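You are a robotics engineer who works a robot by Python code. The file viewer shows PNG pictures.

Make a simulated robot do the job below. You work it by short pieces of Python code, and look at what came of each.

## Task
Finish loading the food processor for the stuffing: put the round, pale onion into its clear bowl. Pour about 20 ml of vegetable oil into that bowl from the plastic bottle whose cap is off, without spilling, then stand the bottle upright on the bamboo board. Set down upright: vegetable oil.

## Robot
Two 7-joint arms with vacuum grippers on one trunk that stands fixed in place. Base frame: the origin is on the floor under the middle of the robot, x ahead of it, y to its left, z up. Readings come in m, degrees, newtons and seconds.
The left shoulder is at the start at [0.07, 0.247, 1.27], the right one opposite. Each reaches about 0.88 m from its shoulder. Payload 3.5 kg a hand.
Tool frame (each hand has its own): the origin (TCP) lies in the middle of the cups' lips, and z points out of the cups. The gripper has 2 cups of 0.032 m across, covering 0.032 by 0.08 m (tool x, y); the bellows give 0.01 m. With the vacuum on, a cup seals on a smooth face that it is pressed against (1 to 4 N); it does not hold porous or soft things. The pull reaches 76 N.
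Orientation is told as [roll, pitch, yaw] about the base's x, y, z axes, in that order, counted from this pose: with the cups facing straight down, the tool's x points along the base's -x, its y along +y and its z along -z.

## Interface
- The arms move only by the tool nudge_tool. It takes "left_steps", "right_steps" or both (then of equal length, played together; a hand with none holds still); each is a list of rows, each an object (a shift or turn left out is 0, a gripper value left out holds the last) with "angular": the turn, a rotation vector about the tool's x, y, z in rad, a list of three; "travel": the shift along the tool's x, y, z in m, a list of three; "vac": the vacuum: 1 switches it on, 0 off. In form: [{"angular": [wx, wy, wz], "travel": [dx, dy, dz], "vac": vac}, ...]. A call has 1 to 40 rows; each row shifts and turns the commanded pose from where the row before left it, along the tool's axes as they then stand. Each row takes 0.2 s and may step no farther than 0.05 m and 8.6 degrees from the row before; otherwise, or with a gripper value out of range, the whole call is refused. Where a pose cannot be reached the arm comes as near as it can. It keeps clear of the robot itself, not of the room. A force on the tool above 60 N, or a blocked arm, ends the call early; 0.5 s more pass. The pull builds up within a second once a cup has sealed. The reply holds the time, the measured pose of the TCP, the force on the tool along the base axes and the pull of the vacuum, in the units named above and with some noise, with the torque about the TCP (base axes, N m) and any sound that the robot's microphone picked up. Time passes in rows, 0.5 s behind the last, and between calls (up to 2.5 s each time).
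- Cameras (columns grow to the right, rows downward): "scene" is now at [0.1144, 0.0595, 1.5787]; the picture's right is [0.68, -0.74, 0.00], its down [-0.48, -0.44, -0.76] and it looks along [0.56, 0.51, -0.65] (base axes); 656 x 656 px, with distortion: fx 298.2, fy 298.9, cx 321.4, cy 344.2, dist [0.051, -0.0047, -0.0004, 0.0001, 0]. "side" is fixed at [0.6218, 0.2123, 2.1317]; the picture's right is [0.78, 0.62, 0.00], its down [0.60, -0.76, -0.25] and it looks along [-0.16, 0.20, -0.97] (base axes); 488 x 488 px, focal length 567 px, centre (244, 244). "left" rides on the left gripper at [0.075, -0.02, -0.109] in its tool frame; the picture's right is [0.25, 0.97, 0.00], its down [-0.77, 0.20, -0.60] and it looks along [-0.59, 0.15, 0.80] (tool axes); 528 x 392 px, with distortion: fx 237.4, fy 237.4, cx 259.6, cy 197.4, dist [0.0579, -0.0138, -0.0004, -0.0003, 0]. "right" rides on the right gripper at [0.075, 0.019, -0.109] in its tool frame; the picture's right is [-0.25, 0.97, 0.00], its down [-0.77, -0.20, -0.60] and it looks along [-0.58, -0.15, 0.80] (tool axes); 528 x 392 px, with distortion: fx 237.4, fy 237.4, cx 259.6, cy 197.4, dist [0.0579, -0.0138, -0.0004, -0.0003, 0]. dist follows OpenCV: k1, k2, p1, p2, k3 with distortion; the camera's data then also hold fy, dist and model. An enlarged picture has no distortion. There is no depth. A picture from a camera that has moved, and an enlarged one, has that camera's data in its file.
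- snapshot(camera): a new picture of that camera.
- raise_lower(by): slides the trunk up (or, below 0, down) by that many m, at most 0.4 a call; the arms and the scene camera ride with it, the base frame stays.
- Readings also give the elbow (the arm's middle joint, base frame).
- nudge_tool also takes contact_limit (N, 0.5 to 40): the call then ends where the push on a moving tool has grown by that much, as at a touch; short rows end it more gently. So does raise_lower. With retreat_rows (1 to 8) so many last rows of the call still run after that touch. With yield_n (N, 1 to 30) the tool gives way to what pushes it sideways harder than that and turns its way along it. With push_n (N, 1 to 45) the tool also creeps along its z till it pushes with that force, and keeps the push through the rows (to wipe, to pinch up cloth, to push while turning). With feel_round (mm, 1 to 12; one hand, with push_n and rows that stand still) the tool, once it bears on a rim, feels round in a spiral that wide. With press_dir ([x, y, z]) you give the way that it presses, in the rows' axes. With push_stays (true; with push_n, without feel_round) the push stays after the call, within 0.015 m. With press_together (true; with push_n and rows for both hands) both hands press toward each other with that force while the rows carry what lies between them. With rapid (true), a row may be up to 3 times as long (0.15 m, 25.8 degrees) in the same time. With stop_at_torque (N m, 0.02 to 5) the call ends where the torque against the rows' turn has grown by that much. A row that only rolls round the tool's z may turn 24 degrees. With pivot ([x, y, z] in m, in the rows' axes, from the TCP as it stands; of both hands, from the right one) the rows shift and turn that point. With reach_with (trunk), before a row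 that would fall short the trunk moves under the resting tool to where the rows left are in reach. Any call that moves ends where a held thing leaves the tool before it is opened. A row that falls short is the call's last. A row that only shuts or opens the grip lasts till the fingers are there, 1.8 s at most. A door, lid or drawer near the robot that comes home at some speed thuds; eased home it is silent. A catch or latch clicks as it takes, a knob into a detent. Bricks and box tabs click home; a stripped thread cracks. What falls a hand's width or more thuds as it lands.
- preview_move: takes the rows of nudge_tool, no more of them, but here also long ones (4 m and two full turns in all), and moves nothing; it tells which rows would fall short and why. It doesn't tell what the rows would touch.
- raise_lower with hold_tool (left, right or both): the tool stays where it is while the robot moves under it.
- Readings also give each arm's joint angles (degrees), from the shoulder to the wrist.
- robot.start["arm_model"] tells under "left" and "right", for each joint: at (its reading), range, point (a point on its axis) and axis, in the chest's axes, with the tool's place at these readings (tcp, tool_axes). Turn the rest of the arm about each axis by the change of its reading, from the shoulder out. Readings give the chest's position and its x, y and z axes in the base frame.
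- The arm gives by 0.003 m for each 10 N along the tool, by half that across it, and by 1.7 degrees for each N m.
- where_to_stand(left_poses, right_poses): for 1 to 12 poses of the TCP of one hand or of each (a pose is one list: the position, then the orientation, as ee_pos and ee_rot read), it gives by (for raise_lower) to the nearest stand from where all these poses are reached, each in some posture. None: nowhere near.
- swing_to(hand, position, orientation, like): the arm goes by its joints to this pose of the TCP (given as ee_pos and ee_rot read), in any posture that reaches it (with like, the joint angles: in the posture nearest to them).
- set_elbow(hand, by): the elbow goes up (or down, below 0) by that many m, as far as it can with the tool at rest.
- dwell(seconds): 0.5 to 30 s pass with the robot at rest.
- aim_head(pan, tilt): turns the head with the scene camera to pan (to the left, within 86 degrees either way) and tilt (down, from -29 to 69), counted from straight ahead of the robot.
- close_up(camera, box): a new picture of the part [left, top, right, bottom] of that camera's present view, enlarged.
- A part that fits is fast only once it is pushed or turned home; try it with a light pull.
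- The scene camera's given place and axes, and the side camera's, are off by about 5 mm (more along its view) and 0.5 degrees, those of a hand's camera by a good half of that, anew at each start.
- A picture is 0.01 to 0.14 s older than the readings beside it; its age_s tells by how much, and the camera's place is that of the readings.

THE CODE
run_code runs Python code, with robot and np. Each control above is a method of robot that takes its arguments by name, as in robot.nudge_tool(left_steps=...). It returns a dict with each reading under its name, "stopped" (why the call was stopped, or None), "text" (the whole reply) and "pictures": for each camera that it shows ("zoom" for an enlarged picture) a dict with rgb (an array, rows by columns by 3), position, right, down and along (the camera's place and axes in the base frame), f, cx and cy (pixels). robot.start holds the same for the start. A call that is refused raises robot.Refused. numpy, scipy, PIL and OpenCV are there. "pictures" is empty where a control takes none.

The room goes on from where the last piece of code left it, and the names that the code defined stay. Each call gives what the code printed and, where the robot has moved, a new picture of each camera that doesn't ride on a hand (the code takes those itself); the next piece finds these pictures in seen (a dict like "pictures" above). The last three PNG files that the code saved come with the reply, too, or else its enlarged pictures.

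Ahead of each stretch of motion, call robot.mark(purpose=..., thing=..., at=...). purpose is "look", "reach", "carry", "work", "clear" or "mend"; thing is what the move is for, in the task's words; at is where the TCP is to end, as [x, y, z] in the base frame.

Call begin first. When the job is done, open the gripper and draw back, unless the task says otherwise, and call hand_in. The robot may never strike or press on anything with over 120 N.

Request:
begin()

```text
The code runs in /workdir/runs/start0.
time_s: 0.0
left_ee_pos: [0.4239, 0.4739, 1.4518]
left_ee_rot: [-0.1, 0.0, 0.0]
left_contact_force: [1.3, -0.3, -0.3]
left_wrist_torque: [0.0, -0.01, -0.01]
left_pull: 0.0
left_joint angles: [169.5, 9.8, -40.0, 75.3, -58.2, -90.8, 17.2]
left_elbow: [0.1593, 0.3261, 1.6093]
right_ee_pos: [0.3829, 0.0699, 1.4609]
right_ee_rot: [0.0, 0.0, 0.0]
right_contact_force: [0.4, -0.5, 0.1]
right_wrist_torque: [0.04, 0.02, -0.02]
right_pull: 0.1
right_joint angles: [168.5, -8.8, 41.0, 73.6, -26.9, -92.2, 68.6]
right_elbow: [0.1649, -0.1735, 1.6092]
trunk travel left (down, up): [-0.766, 0.074]
chest position: [0.0004, 0.0011, 1.27]
chest axes: [[1.0, 0.0004, -0.0001], [-0.0004, 1.0, -0.0002], [0.0001, 0.0002, 1.0]]
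head pan, tilt: [42.6, 40.6]
at 0 s; pictures: scene, side
```

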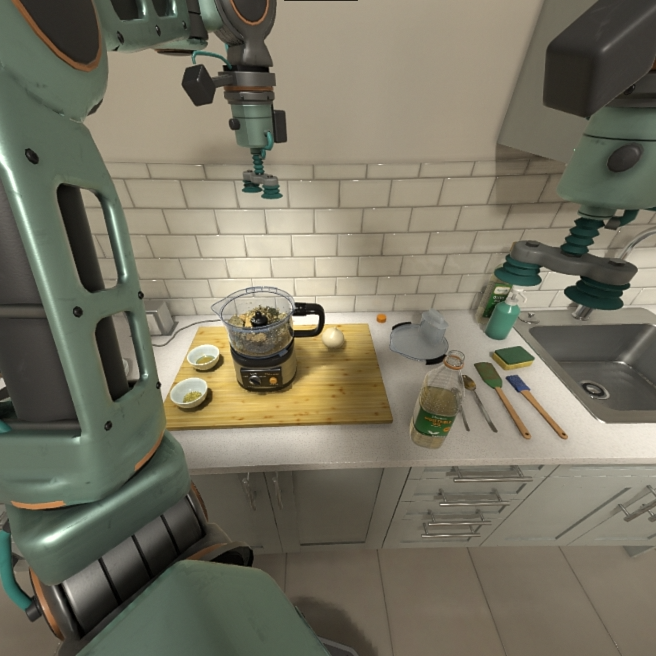

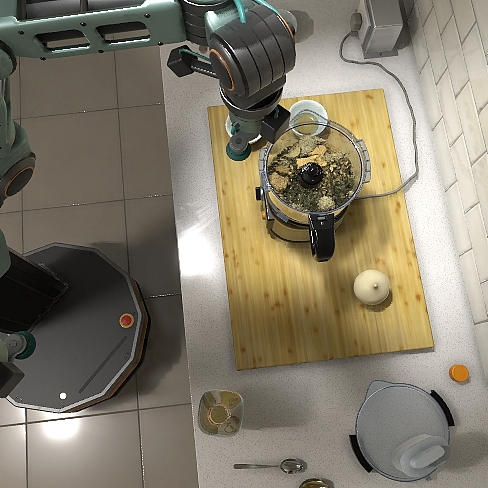

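```python
import pprint
s=robot.start
for k,v in s.items():
    if k not in('pictures','text'): print(k, v)
for k,p in s['pictures'].items():
    print(k,{a:b for a,b in p.items() if a!='rgb'})
z1=robot.close_up(camera='scene',box=[380,335,500,455])
z2=robot.close_up(camera='scene',box=[200,260,360,420])
z3=robot.close_up(camera='side',box=[170,360,270,460])
for z in (z1,z2,z3):
    p=z['pictures']['zoom'];print({a:b for a,b in p.items() if a!='rgb'},p['rgb'].shape)
```

```text
stopped None
time_s 0.0
left_ee_pos [0.4239, 0.4739, 1.4518]
left_ee_rot [-0.1, 0.0, 0.0]
left_contact_force [1.3, -0.3, -0.3]
left_wrist_torque [0.0, -0.01, -0.01]
left_pull 0.0
left_joint angles [169.5, 9.8, -40.0, 75.3, -58.2, -90.8, 17.2]
left_elbow [0.1593, 0.3261, 1.6093]
right_ee_pos [0.3829, 0.0699, 1.4609]
right_ee_rot [0.0, 0.0, 0.0]
right_contact_force [0.4, -0.5, 0.1]
right_wrist_torque [0.04, 0.02, -0.02]
right_pull 0.1
right_joint angles [168.5, -8.8, 41.0, 73.6, -26.9, -92.2, 68.6]
right_elbow [0.1649, -0.1735, 1.6092]
trunk travel left (down, up) [-0.766, 0.074]
chest position [0.0004, 0.0011, 1.27]
chest axes [[1.0, 0.0004, -0.0001], [-0.0004, 1.0, -0.0002], [0.0001, 0.0002, 1.0]]
head pan, tilt [42.6, 40.6]
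arm_model {'left': {'at': [169.51, 9.83, -40.02, 75.34, -58.19, -90.77, 17.2], 'range': [[-66.0, 170.0], [-23.0, 147.0], [-147.0, 147.0], [2.0, 144.0], [-84.0, 84.0], [-115.0, 115.0], [-172.0, 172.0]], 'point': [[0.0698, 0.1739, 0.0001], [0.0698, 0.2464, 0.0001], [0.0891, 0.2647, 0.104], [0.1567, 0.327, 0.3386], [0.3495, 0.4952, 0.3712], [0.4237, 0.4723, 0.3723], [0.4237, 0.4722, 0.3173]], 'axis': [[0.0, -1.0, -0.0002], [-0.9833, 0.0, 0.1819], [-0.1792, -0.1705, -0.9689], [-0.6562, 0.7545, -0.0114], [-0.0121, 0.0046, 0.9999], [-0.2954, -0.9554, 0.0008], [0.0007, 0.0006, 1.0]], 'slides': [False, False, False, False, False, False, False], 'tcp': [0.4236, 0.4722, 0.1823], 'tool_axes': [[-1.0, -0.0003, 0.0007], [-0.0003, 1.0, -0.0006], [-0.0007, -0.0006, -1.0]]}, 'right': {'at': [168.47, -8.81, 41.0, 73.6, -26.9, -92.21, 68.62], 'range': [[-66.0, 170.0], [-23.0, 147.0], [-147.0, 147.0], [2.0, 144.0], [-84.0, 84.0], [-115.0, 115.0], [-172.0, 172.0]], 'point': [[0.0698, -0.1745, 0.0], [0.0698, -0.247, 0.0], [0.091, -0.2306, 0.1038], [0.1627, -0.1722, 0.3382], [0.3533, -0.003, 0.3781], [0.3816, 0.0693, 0.3811], [0.3815, 0.0694, 0.3261]], 'axis': [[0.0, -1.0, -0.0002], [0.9799, 0.0, -0.1997], [0.1974, 0.153, 0.9683], [-0.6659, 0.7458, 0.0178], [0.0138, 0.0363, -0.9992], [0.9313, -0.3642, -0.0003], [-0.0002, 0.0003, -1.0]], 'slides': [False, False, False, False, False, False, False], 'tcp': [0.3815, 0.0694, 0.1911], 'tool_axes': [[-1.0, -0.0004, 0.0002], [-0.0004, 1.0, 0.0003], [-0.0002, 0.0003, -1.0]]}}
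scene {'position': array([0.1144, 0.0595, 1.5787]), 'right': array([ 6.778e-01, -7.353e-01,  1.000e-04]), 'down': array([-0.4787, -0.4414, -0.7589]), 'along': array([ 0.558 ,  0.5144, -0.6512]), 'f': 298.2, 'cx': 321.4, 'cy': 344.2, 'fy': 298.9, 'dist': array([ 0.051 , -0.0047, -0.0004,  0.0001,  0.    ]), 'model': 'radial', 'age_s': 0.043}
right {'position': array([0.3084, 0.0884, 1.5714]), 'right': array([ 2.511e-01,  9.680e-01, -4.000e-04]), 'down': array([ 0.7715, -0.1998,  0.6041]), 'along': array([ 0.5846, -0.152 , -0.7969]), 'f': 237.4, 'cx': 259.6, 'cy': 197.4, 'fy': 237.4, 'dist': array([ 0.0579, -0.0138, -0.0004, -0.0003,  0.    ]), 'model': 'radial', 'age_s': 0.04}
left {'position': array([0.3503, 0.4521, 1.5612]), 'right': array([-2.529e-01,  9.675e-01, -7.000e-04]), 'down': array([0.7716, 0.2022, 0.6031]), 'along': array([ 0.5836,  0.152 , -0.7977]), 'f': 237.4, 'cx': 259.6, 'cy': 197.4, 'fy': 237.4, 'dist': array([ 0.0579, -0.0138, -0.0004, -0.0003,  0.    ]), 'model': 'radial', 'age_s': 0.032}
side {'position': array([0.6218, 0.2123, 2.1317]), 'right': array([0.7818, 0.6235, 0.    ]), 'down': array([ 0.6037, -0.7569, -0.2505]), 'along': array([-0.1562,  0.1958, -0.9681]), 'f': 567.2, 'cx': 244.0, 'cy': 244.0, 'age_s': 0.106}
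{'position': array([0.1144, 0.0595, 1.5787]), 'right': array([ 6.778e-01, -7.353e-01,  1.000e-04]), 'down': array([-0.4787, -0.4414, -0.7589]), 'along': array([ 0.558 ,  0.5144, -0.6512]), 'f': 1647.0, 'cx': -317.3, 'cy': 50.5, 'age_s': 0.043} (656, 656, 3)
{'position': array([0.1144, 0.0595, 1.5787]), 'right': array([ 6.778e-01, -7.353e-01,  1.000e-04]), 'down': array([-0.4787, -0.4414, -0.7589]), 'along': array([ 0.558 ,  0.5144, -0.6512]), 'f': 1230.1, 'cx': 496.7, 'cy': 344.9, 'age_s': 0.043} (656, 656, 3)
{'position': array([0.6218, 0.2123, 2.1317]), 'right': array([0.7818, 0.6235, 0.    ]), 'down': array([ 0.6037, -0.7569, -0.2505]), 'along': array([-0.1562,  0.1958, -0.9681]), 'f': 2768.1, 'cx': 361.1, 'cy': -566.1, 'age_s': 0.106} (488, 488, 3)
at 0 s; pictures: 002_zoom.png, 003_zoom.png, 004_zoom.png
```

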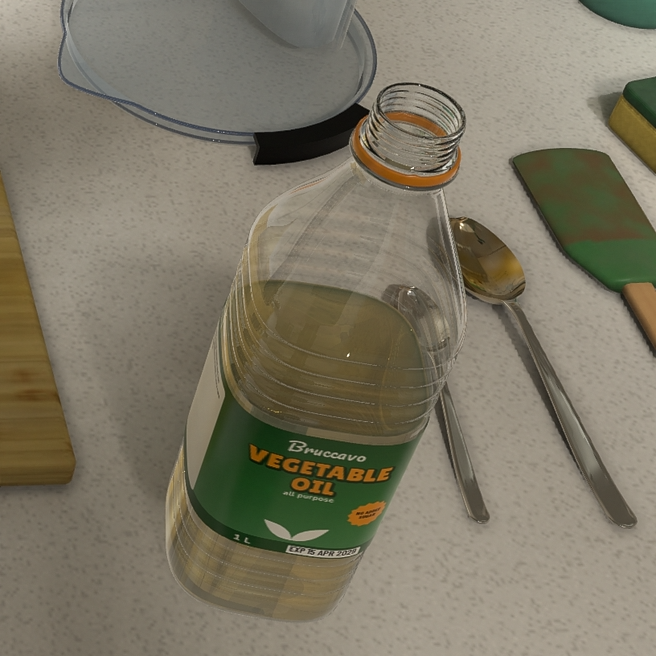

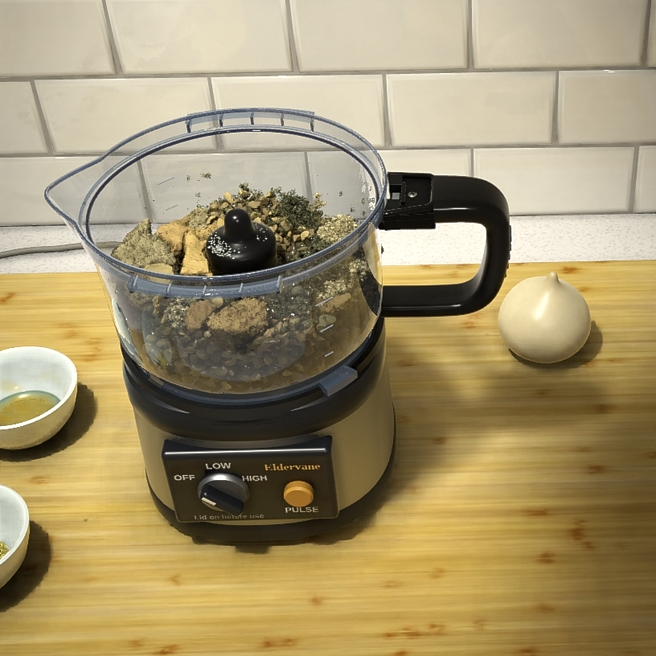

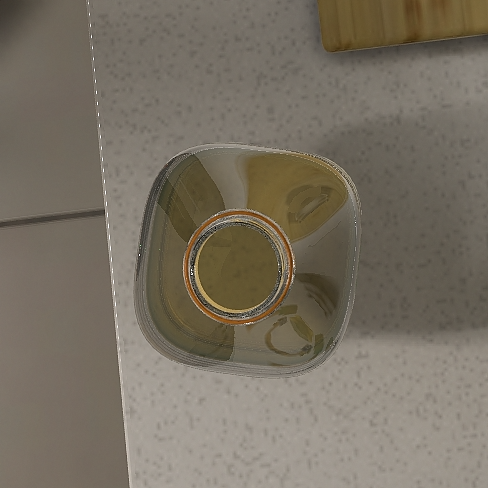

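```python
from PIL import Image, ImageDraw
import cv2
from scipy.spatial.transform import Rotation as Rot
from scipy.optimize import least_squares
def Z(cam,box): return robot.close_up(camera=cam,box=list(box))['pictures']['zoom']
def ray(p,uv):
    x=(uv[0]-p['cx'])/p['f'];y=(uv[1]-p['cy'])/p.get('fy',p['f'])
    if 'dist' in p and p['dist'] is not None:
        x,y=cv2.undistortPoints(np.array([[[x,y]]],float),np.eye(3),np.array(p['dist']))[0,0]
    d=x*p['right']+y*p['down']+p['along'];return np.array(p['position']),d/np.linalg.norm(d)
def proj(p,P):
    P=np.atleast_2d(P)-p['position'];c=np.c_[P@p['right'],P@p['down'],P@p['along']]
    K=np.array([[p['f'],0,p['cx']],[0,p.get('fy',p['f']),p['cy']],[0,0,1]])
    d=np.array(p['dist']) if 'dist' in p else np.zeros(5)
    return cv2.projectPoints(c,np.zeros(3),np.zeros(3),K,d)[0][:,0]
def onz(p,uv,z):
    o,d=ray(p,uv);return o+d*(z-o[2])/d[2]
def tri(*obs):
    A=np.zeros((3,3));b=np.zeros(3);R=[]
    for p,uv in obs:
        o,d=ray(p,uv);M=np.eye(3)-np.outer(d,d);A+=M;b+=M@o;R.append((M,o))
    X=np.linalg.solve(A,b);return X,[round(float(np.linalg.norm(M@(X-o))),4) for M,o in R]
np.set_printoptions(precision=4,suppress=True,linewidth=160)
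pb_s=z1['pictures']['zoom'];pf_s=z2['pictures']['zoom'];pb_t=z3['pictures']['zoom']
pf_t=Z('side',[240,105,400,265])
po_t=Z('side',[331,247,413,329])
po_s=Z('scene',[280,285,390,395])
Image.fromarray(np.vstack([s['pictures']['left']['rgb'],s['pictures']['right']['rgb']])).save('hands.png')
Image.fromarray(np.hstack([pf_t['rgb'],po_t['rgb']])).save('top.png')
Image.fromarray(po_s['rgb']).save('on.png')
print(tri((pb_s,(421,109)),(pb_t,(238,267))))
```

```text
(array([0.6131, 0.1585, 1.1786]), [0.0008, 0.0008])
at 0 s; pictures: hands.png, top.png, on.png
```

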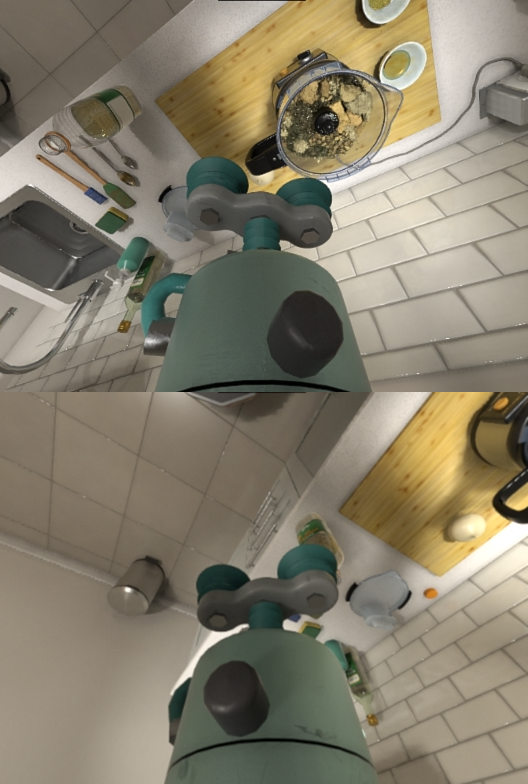

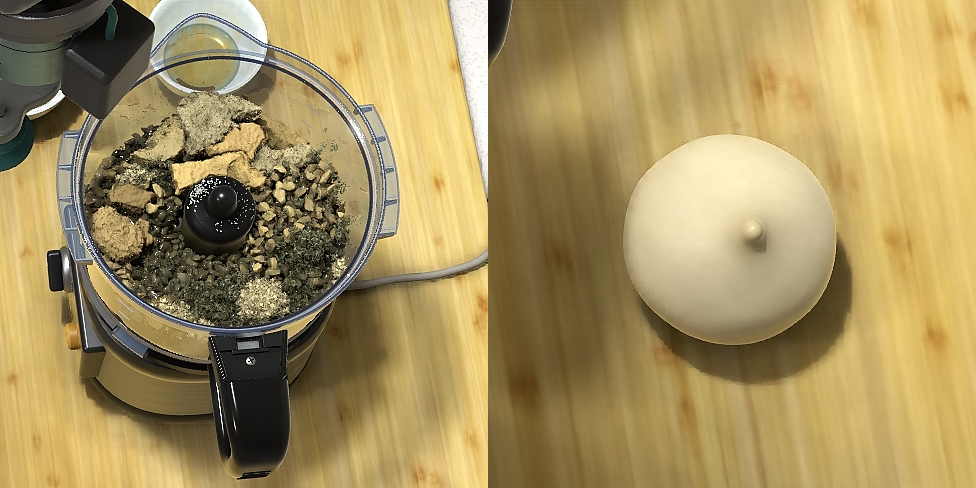

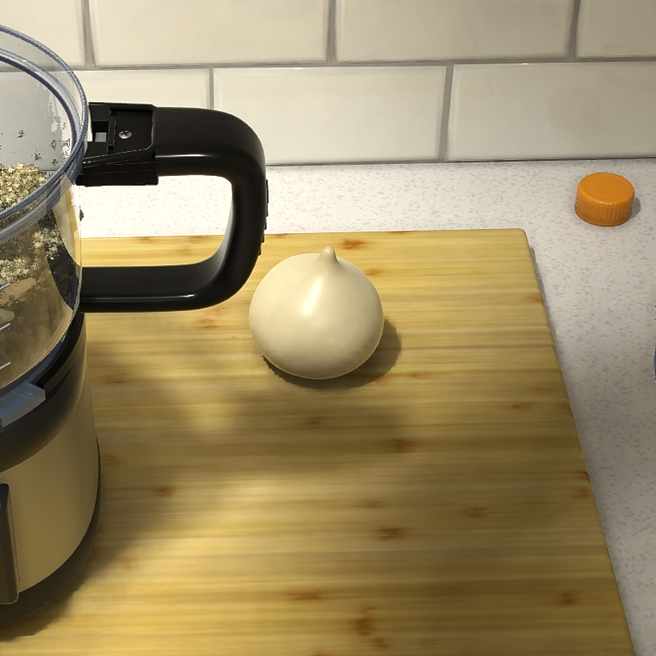

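```python
S=s['pictures']['scene'];T=s['pictures']['side'];L=s['pictures']['left'];Rr=s['pictures']['right']
print('onion tip',tri((po_s,(329,249)),(po_t,(753-488,230))))
print('onion c',tri((po_s,(316,316)),(po_t,(730-488,239.5))))
print('hub top',tri((pf_s,(236,213)),(pf_t,(224,198))))
print('spout',tri((pf_s,(47,192)),(pf_t,(197,14))))
print('board far right',tri((po_s,(525,230)),(T,(433.5,347))))
print('board near right',tri((pb_s,(75,470)),(pb_t,(326,50))))
print('cap',tri((po_s,(606,187)),(T,(459.5,372.5))))
pl_b=Z('left',[25,65,155,195])
pl_f=Z('left',[260,45,410,195])
pr_o=Z('right',[425,100,505,180])
for p in(pl_b,pl_f,pr_o):print(p['rgb'].shape)
```

```text
onion tip (array([0.7008, 0.5394, 1.002 ]), [0.0011, 0.0011])
onion c (array([0.6998, 0.5459, 0.9527]), [0.0012, 0.0012])
hub top (array([0.4726, 0.6072, 1.1414]), [0.0026, 0.0026])
spout (array([0.391 , 0.6842, 1.1627]), [0.0011, 0.0011])
board far right (array([0.8778, 0.5306, 0.9224]), [0.0002, 0.0002])
board near right (array([0.5837, 0.2365, 0.9159]), [0.0011, 0.0011])
cap (array([0.9494, 0.5202, 0.9225]), [0.0003, 0.0003])
(393, 528, 3)
(393, 528, 3)
(393, 528, 3)
at 0 s; pictures: 008_zoom.png, 009_zoom.png, 010_zoom.png
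```

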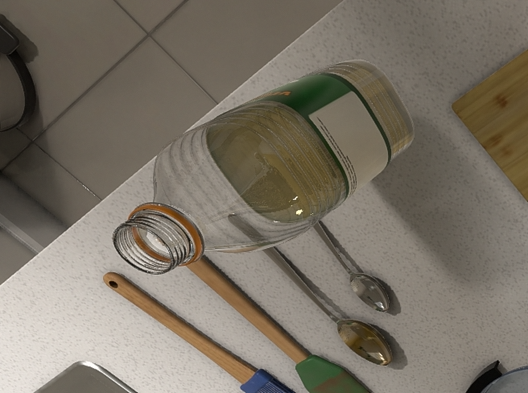

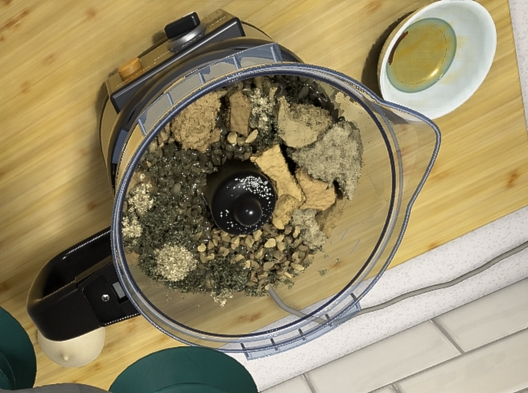

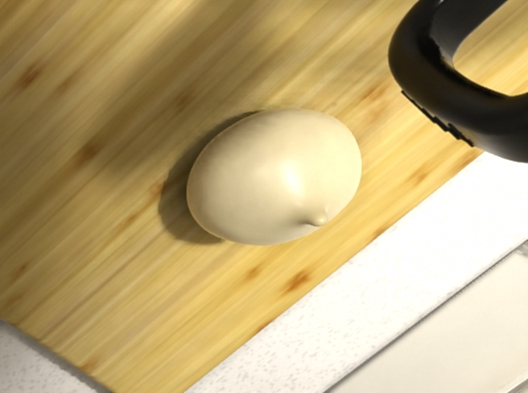

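```python
print('onion tip',tri((po_s,(329,249)),(po_t,(753-488,230)),(pr_o,(323,221))))
print('mouth',tri((pb_s,(421,109)),(pb_t,(238,267)),(pl_b,(142,247))))
print('hub',tri((pf_s,(236,213)),(pf_t,(224,198)),(pl_f,(247,214))))
print('spout',tri((pf_s,(47,192)),(pf_t,(197,14)),(pl_f,(439,128))))
print('board near right',tri((pb_s,(75,470)),(pb_t,(326,50)),(pl_b,(452,105))))
def up(p,box,k,name):
    im=Image.fromarray(p['rgb']).crop(box).resize(((box[2]-box[0])*k,(box[3]-box[1])*k),Image.LANCZOS);im.save(name)
pb_s2=Z('scene',[395,340,485,452]);print({a:b for a,b in pb_s2.items() if a!='rgb'})
up(pb_s,(140,60,500,640),2,'a.png')
up(pl_b,(90,40,430,290),3,'b.png')
up(pb_t,(110,120,390,400),3,'c.png')
```

```text
onion tip (array([0.6999, 0.5399, 1.005 ]), [0.0019, 0.0025, 0.0034])
mouth (array([0.6129, 0.158 , 1.1807]), [0.0019, 0.0005, 0.0016])
hub (array([0.4732, 0.609 , 1.1408]), [0.0019, 0.0036, 0.0022])
spout (array([0.3908, 0.6872, 1.1622]), [0.0006, 0.0033, 0.0039])
board near right (array([0.5852, 0.2365, 0.9169]), [0.0023, 0.0016, 0.003])
{'position': array([0.1144, 0.0595, 1.5787]), 'right': array([ 0.6778, -0.7353,  0.0001]), 'down': array([-0.4787, -0.4414, -0.7589]), 'along': array([ 0.558 ,  0.5144, -0.6512]), 'f': 1766.7, 'cx': -365.9, 'cy': 24.4, 'age_s': 0.043}
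at 0 s; pictures: a.png, b.png, c.png
```

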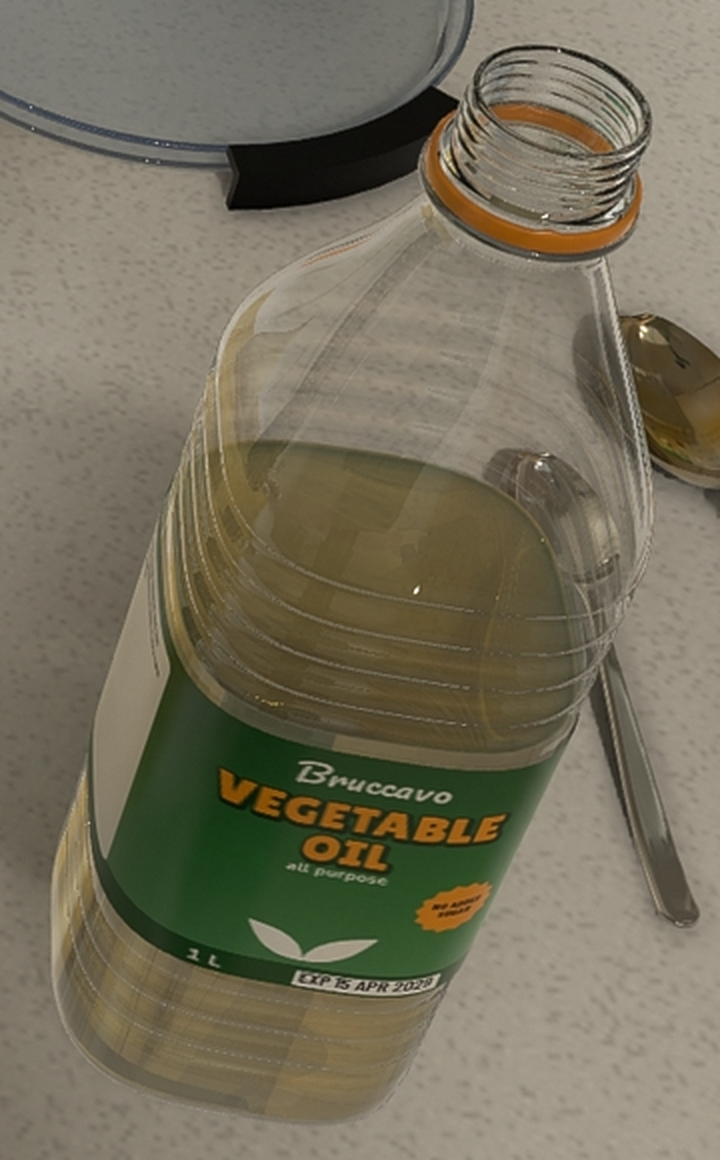

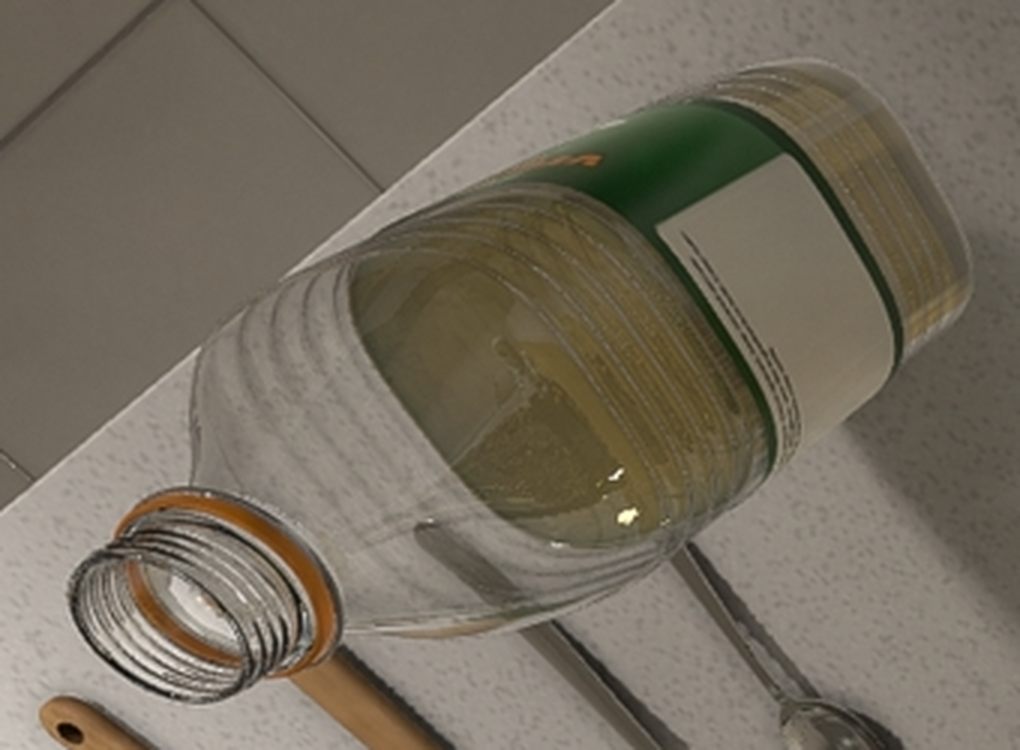

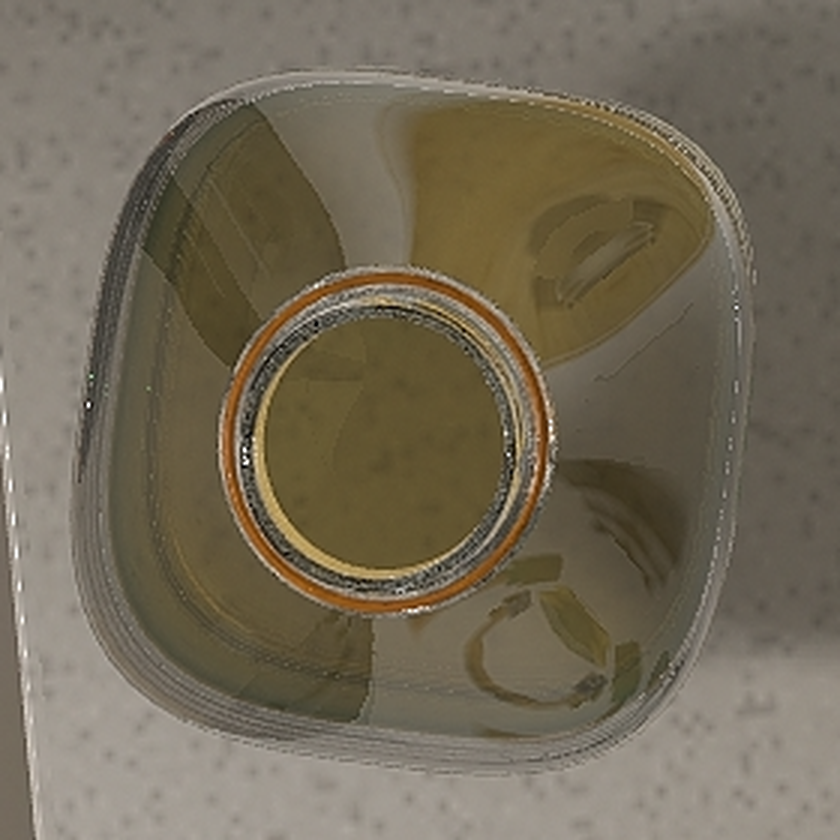

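```python
pts=np.array([(350,68),(450,77),(560,91),(640,110),(700,143),(738,195),(755,270),(755,340),(748,450),(737,560),(715,645),(680,705),(620,752),(540,773),(450,773),(350,763),(260,748),(180,722),(120,680),(85,615),(71,530),(78,430),(90,330),(110,230),(140,160),(185,110),(250,80)])/3+[110,120]
W=np.array([onz(pb_t,q,1.09)[:2] for q in pts])
def res(x):
    c=np.cos(x[2]);sn=np.sin(x[2]);d=W-x[:2];u=d@[c,sn];v=d@[-sn,c]
    return ((abs(u/x[3])**x[5]+abs(v/x[4])**x[5])**(1/x[5])-1)*0.04
r=least_squares(res,[0.613,0.158,np.radians(32),.04,.04,4]);print(r.x,np.degrees(r.x[2]),np.abs(r.fun).max())
def sup(c,yaw,a,n,z,N=120):
    t=np.linspace(0,2*np.pi,N);rr=a/(abs(np.cos(t))**n+abs(np.sin(t))**n)**(1/n)
    return np.c_[c[0]+rr*np.cos(t+yaw),c[1]+rr*np.sin(t+yaw),np.full(N,z)]
def overlay(p,curves,name,box=None,k=2):
    h,w=p['rgb'].shape[:2];box=box or (0,0,w,h)
    im=Image.fromarray(p['rgb']).crop(box).resize(((box[2]-box[0])*k,(box[3]-box[1])*k),Image.LANCZOS);d=ImageDraw.Draw(im)
    cols=['red','cyan','yellow','magenta','lime','blue','white']
    for i,c in enumerate(curves):
        q=(proj(p,c)+.5-box[:2])*k-.5
        if len(q)==1: d.ellipse([q[0,0]-3,q[0,1]-3,q[0,0]+3,q[0,1]+3],outline=cols[i%7])
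        else: d.line([tuple(x) for x in q],fill=cols[i%7],width=1)
    im.save(name)
bc=np.array([0.613,0.158]);byaw=r.x[2];ba=(r.x[3]+r.x[4])/2;bn=r.x[5]
cv=[sup(bc,byaw,ba,bn,z) for z in (0.905,0.96,1.04,1.06,1.10)]+[sup(bc,0,0.017,2,1.18)]
overlay(pb_s,cv,'a.png',(140,60,500,640),2);overlay(pl_b,cv,'b.png',(90,40,430,290),3)
# counter edge
for z in(0.89,0.9,0.91):
    print(z,[onz(T,q,z)[:2] for q in[(161,50),(197,485)]],[onz(S,q,z)[:2] for q in[(200,470),(640,459)]],[onz(pl_b,q,z)[:2] for q in[(0,285),(342,0)]])
```

```text
[0.6139 0.1572 0.5732 0.0402 0.0399 3.3841] 32.839585922234 0.0005998529465211799
0.89 [array([-0.0495,  0.7237]), array([0.6629, 0.0072])] [array([0.1772, 0.506 ]), array([ 0.9089, -0.232 ])] [array([ 0.8992, -0.2212]), array([0.5362, 0.1409])]
0.9 [array([-0.0441,  0.7196]), array([0.6625, 0.0089])] [array([0.1763, 0.4996]), array([ 0.8974, -0.2278])] [array([ 0.891 , -0.2111]), array([0.5334, 0.1455])]
0.91 [array([-0.0387,  0.7155]), array([0.6622, 0.0105])] [array([0.1754, 0.4931]), array([ 0.8858, -0.2235])] [array([ 0.8829, -0.2011]), array([0.5306, 0.1501])]
at 0 s; pictures: a.png, b.png
```

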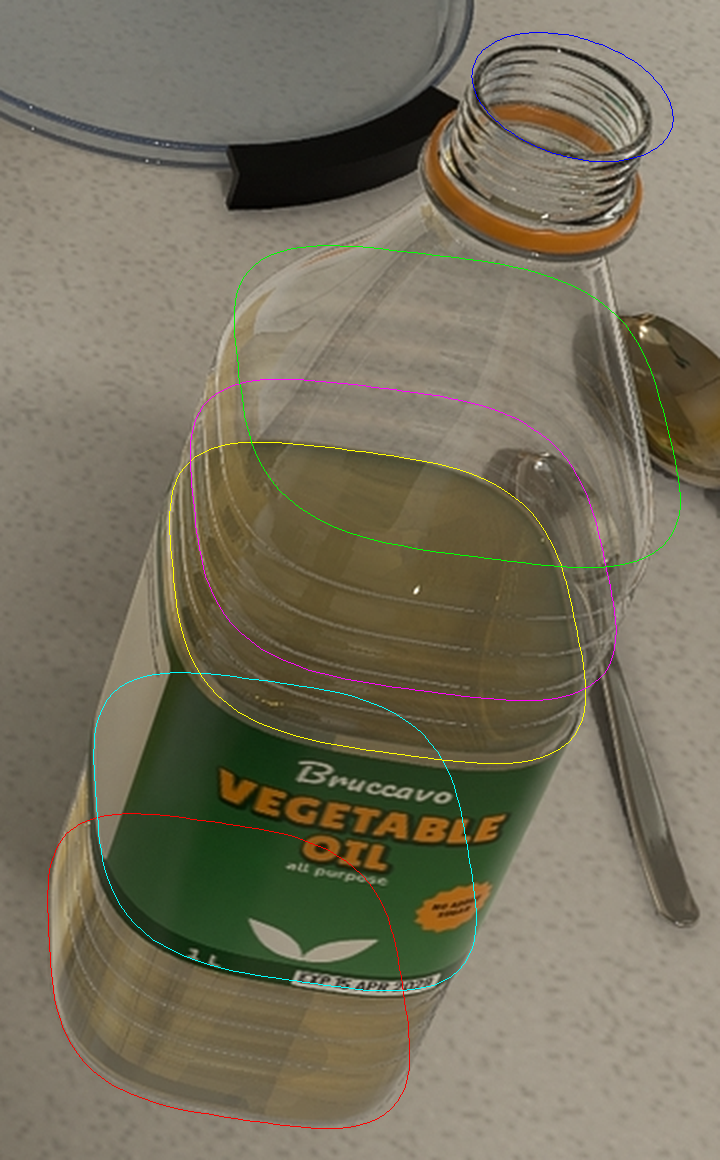

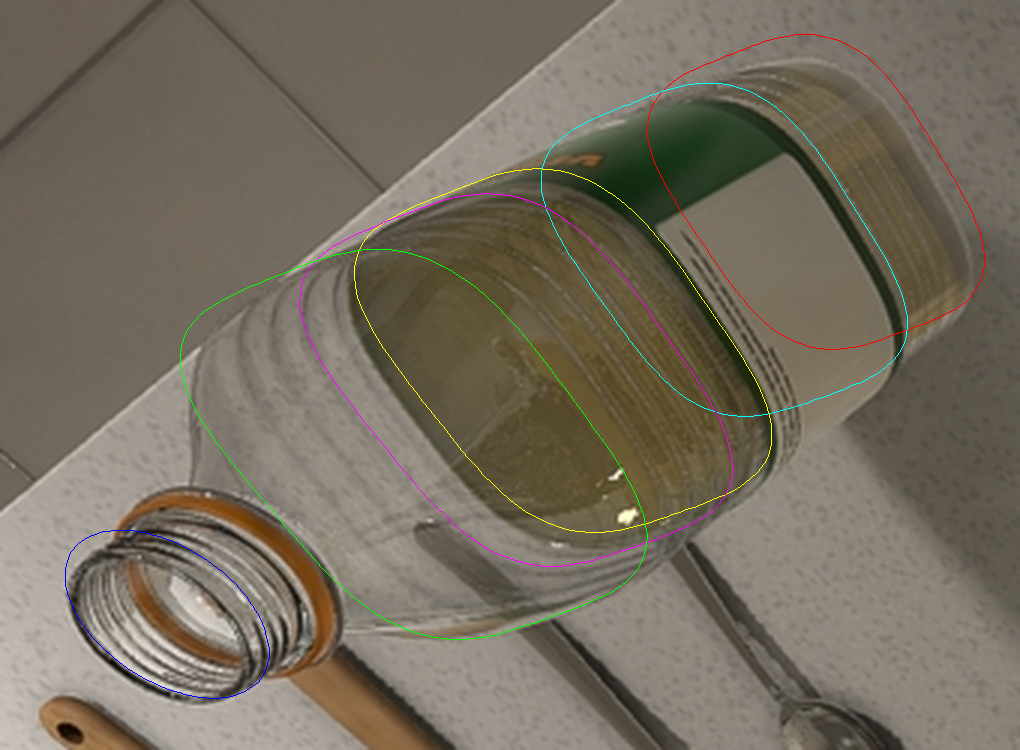

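```python
rim_t=[(225,57),(280,67),(330,100),(360,145),(369,195),(360,245),(330,290),(280,321),(225,329),(170,319),(120,283),(92,240),(83,192),(92,143),(125,97),(170,67)]
rim_s=[(232,128),(300,134),(350,155),(374,190),(355,232),(300,263),(230,277),(160,272),(105,250),(88,218),(105,178),(160,142)]
rim_l=[(270,71),(330,84),(378,122),(397,175),(385,240),(345,293),(290,326),(235,334),(175,316),(133,273),(119,215),(135,155),(175,107),(220,81)]
def res(x):
    o=[]
    for p,P in((pf_t,rim_t),(pf_s,rim_s),(pl_f,rim_l)):
        o+=[np.linalg.norm(onz(p,q,x[2])[:2]-x[:2])-x[3] for q in P]
    return o
r=least_squares(res,[.473,.609,1.16,.075]);print('rim',r.x,np.abs(r.fun).max());rim=r.x
print('hub shoulder',tri((pf_s,(240,243)),(pf_t,(219,209)),(pl_f,(245,205))))
print('white herb',tri((pf_s,(340,228)),(pf_t,(263,298)),(pl_f,(175,262))))
print('brown',tri((pf_s,(237,313)),(pf_t,(119,233)),(pl_f,(196,122))))
print('grey',tri((pf_s,(140,245)),(pf_t,(213,118)),(pl_f,(335,160))))
print('orange',tri((pf_s,(193,250)),(pf_t,(200,170)),(pl_f,(280,170))))
print('green',tri((pf_s,(295,205)),(pf_t,(310,250)),(pl_f,(225,280))))
print('screw',tri((pf_s,(412,195)),(pf_t,(250,360)),(pl_f,(105,297))))
print('handle end',onz(pf_t,(255,478),1.14))
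# onion silhouettes
sil_s=[(249,316),(256,289),(275,265),(300,253),(350,262),(372,283),(383,316),(376,347),(352,371),(320,379),(288,372),(261,349)]
sil_t=[(x-488,y) for x,y in[(624,240),(636,187),(672,151),(727,134),(782,149),(820,185),(836,238),(823,290),(785,328),(730,345),(675,330),(637,292)]]
sil_r=[(187,190),(200,152),(235,122),(290,108),(335,119),(361,160),(352,195),(300,235),(255,244),(215,236),(194,217)]
def res(x):
    o=[];sc=np.array([x[3],x[3],x[4]])
    for p,P in((po_s,sil_s),(po_t,sil_t),(pr_o,sil_r)):
        for q in P:
            a,d=ray(p,q);a=(a-x[:3])/sc;d=d/sc;d/=np.linalg.norm(d);o.append((np.linalg.norm(a-d*(a@d))-1)*.038)
    return o
r=least_squares(res,[.7,.546,.955,.038,.036]);print('onion',r.x,np.abs(r.fun).max());on=r.x
print(np.round(np.array(r.fun)*1000,1))
cv=[sup(rim,0,rim[3],2,rim[2]),sup(rim,0,0.02,2,1.12),sup(rim,0,0.073,2,1.10)]
overlay(pf_s,cv,'a.png',(30,80,530,450),2);overlay(pl_f,cv,'b.png',None,2)
up(po_s,(230,230,410,400),5,'c.png')
```

```text
rim [0.4728 0.6096 1.1532 0.0875] 0.00788091216910472
hub shoulder (array([0.4731, 0.6114, 1.1177]), [0.0011, 0.0045, 0.0045])
white herb (array([0.5293, 0.581 , 1.1143]), [0.0002, 0.003, 0.0031])
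brown (array([0.4317, 0.5609, 1.1116]), [0.0024, 0.0038, 0.0023])
grey (array([0.4309, 0.6601, 1.1139]), [0.0015, 0.0046, 0.0036])
orange (array([0.4465, 0.6247, 1.1185]), [0.0011, 0.0047, 0.0037])
green (array([0.5327, 0.6262, 1.1108]), [0.003, 0.0031, 0.0035])
screw (array([0.5501, 0.5311, 1.1531]), [0.0014, 0.003, 0.0034])
handle end [0.5937 0.4761 1.14  ]
onion [0.6986 0.5458 0.9561 0.0368 0.0339] 0.003330495395258062
[ 0.8 -0.4 -0.6 -0.8 -2.2 -1.9 -0.5  1.   1.7  1.3  0.8  0.4  0.1 -0.7 -2.  -1.9 -1.9 -1.1 -0.2  0.7  1.4  2.8  2.9  2.1 -3.3 -3.2 -2.2 -0.4  1.7  3.2  3.3
  0.6 -0.7 -1.3 -2.3]
at 0 s; pictures: a.png, b.png, c.png
```

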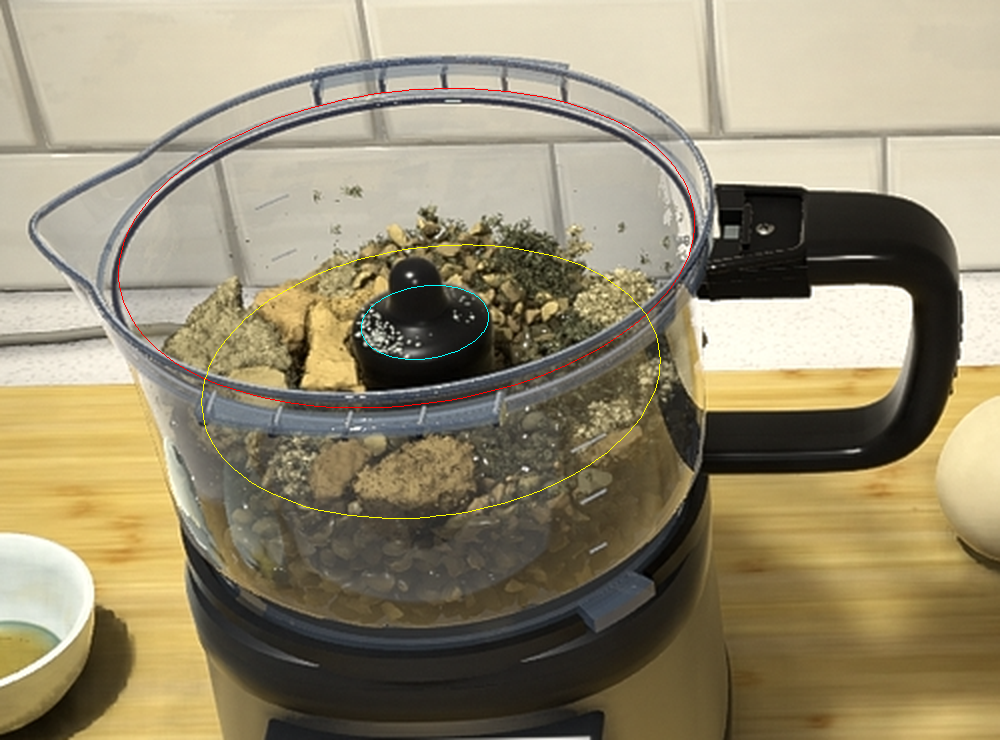

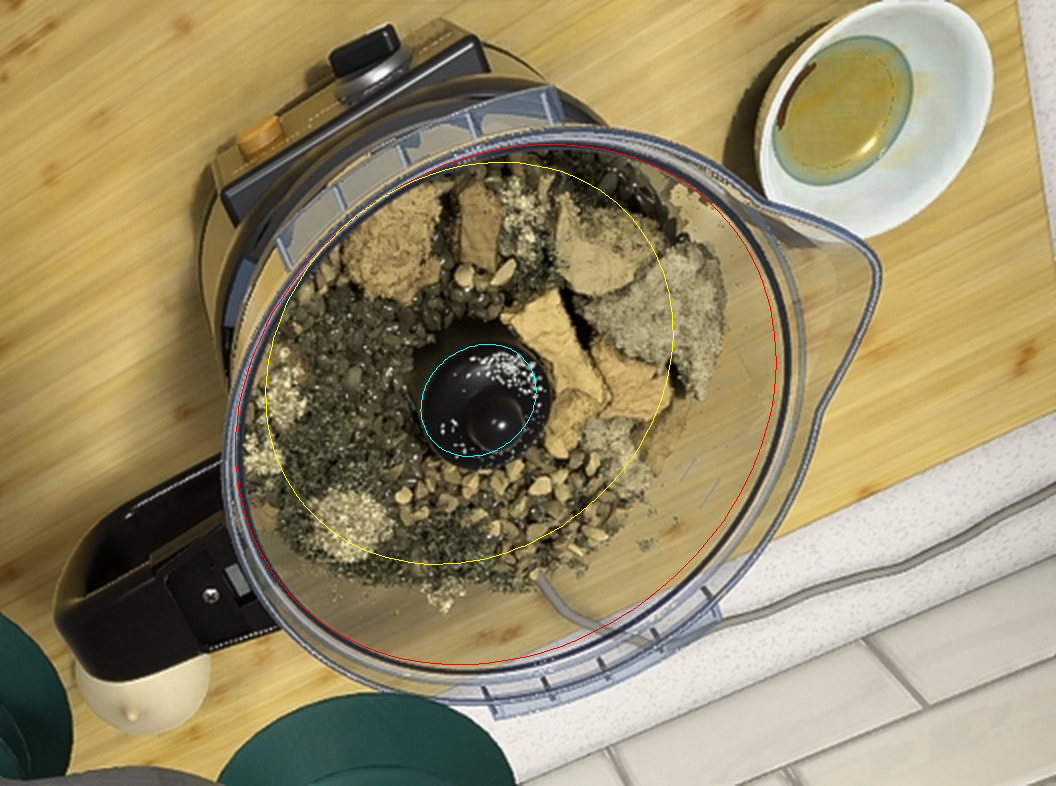

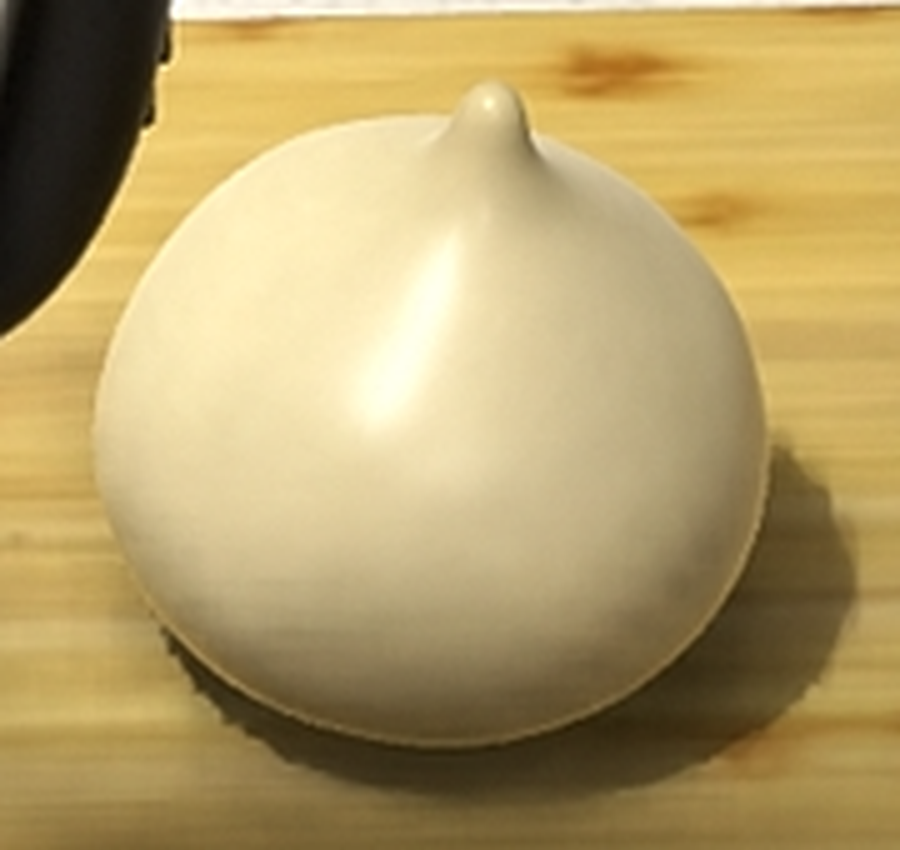

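```python
R0=np.diag([-1.,1,-1])
def rot_of(rpy): return Rot.from_euler('xyz',rpy,degrees=True).as_matrix()@R0
def rpy_of(R): return Rot.from_matrix(R@R0).as_euler('xyz',degrees=True)
def pose(r,h): return np.array(r[h+'_ee_pos'],float),rot_of(r[h+'_ee_rot'])
def cups(P,R):
    t=np.linspace(0,2*np.pi,60)
    return [P+(R@np.c_[.016*np.cos(t),sy*.024+.016*np.sin(t),0*t].T).T for sy in(-1,1)]
pc_sl=Z('scene',[222,150,302,230]);pc_sr=Z('scene',[485,200,645,360]);pc_tl=Z('side',[205,110,275,180]);pc_tr=Z('side',[0,312,70,382])
pc_l=Z('left',[170,130,350,264]);pc_r=Z('right',[175,125,355,259])
overlay(pc_sl,cups(*pose(s,'left')),'t1.png',k=1);overlay(pc_sr,cups(*pose(s,'right')),'t2.png',k=1)
overlay(pc_tl,cups(*pose(s,'left')),'t3.png',k=1);overlay(pc_tr,cups(*pose(s,'right')),'t4.png',k=1)
overlay(pc_l,cups(*pose(s,'left')),'t5.png',k=1);overlay(pc_r,cups(*pose(s,'right')),'t6.png',k=1)
def hcat(names,out):
    ims=[np.array(Image.open(n).convert('RGB')) for n in names];h=max(i.shape[0] for i in ims)
    Image.fromarray(np.hstack([np.pad(i,((0,h-i.shape[0]),(0,0),(0,0))) for i in ims])).save(out)
hcat(['t1.png','t2.png'],'a.png');hcat(['t3.png','t4.png'],'b.png');hcat(['t5.png','t6.png'],'c.png')
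```

```text
at 0 s; pictures: a.png, b.png, c.png
```

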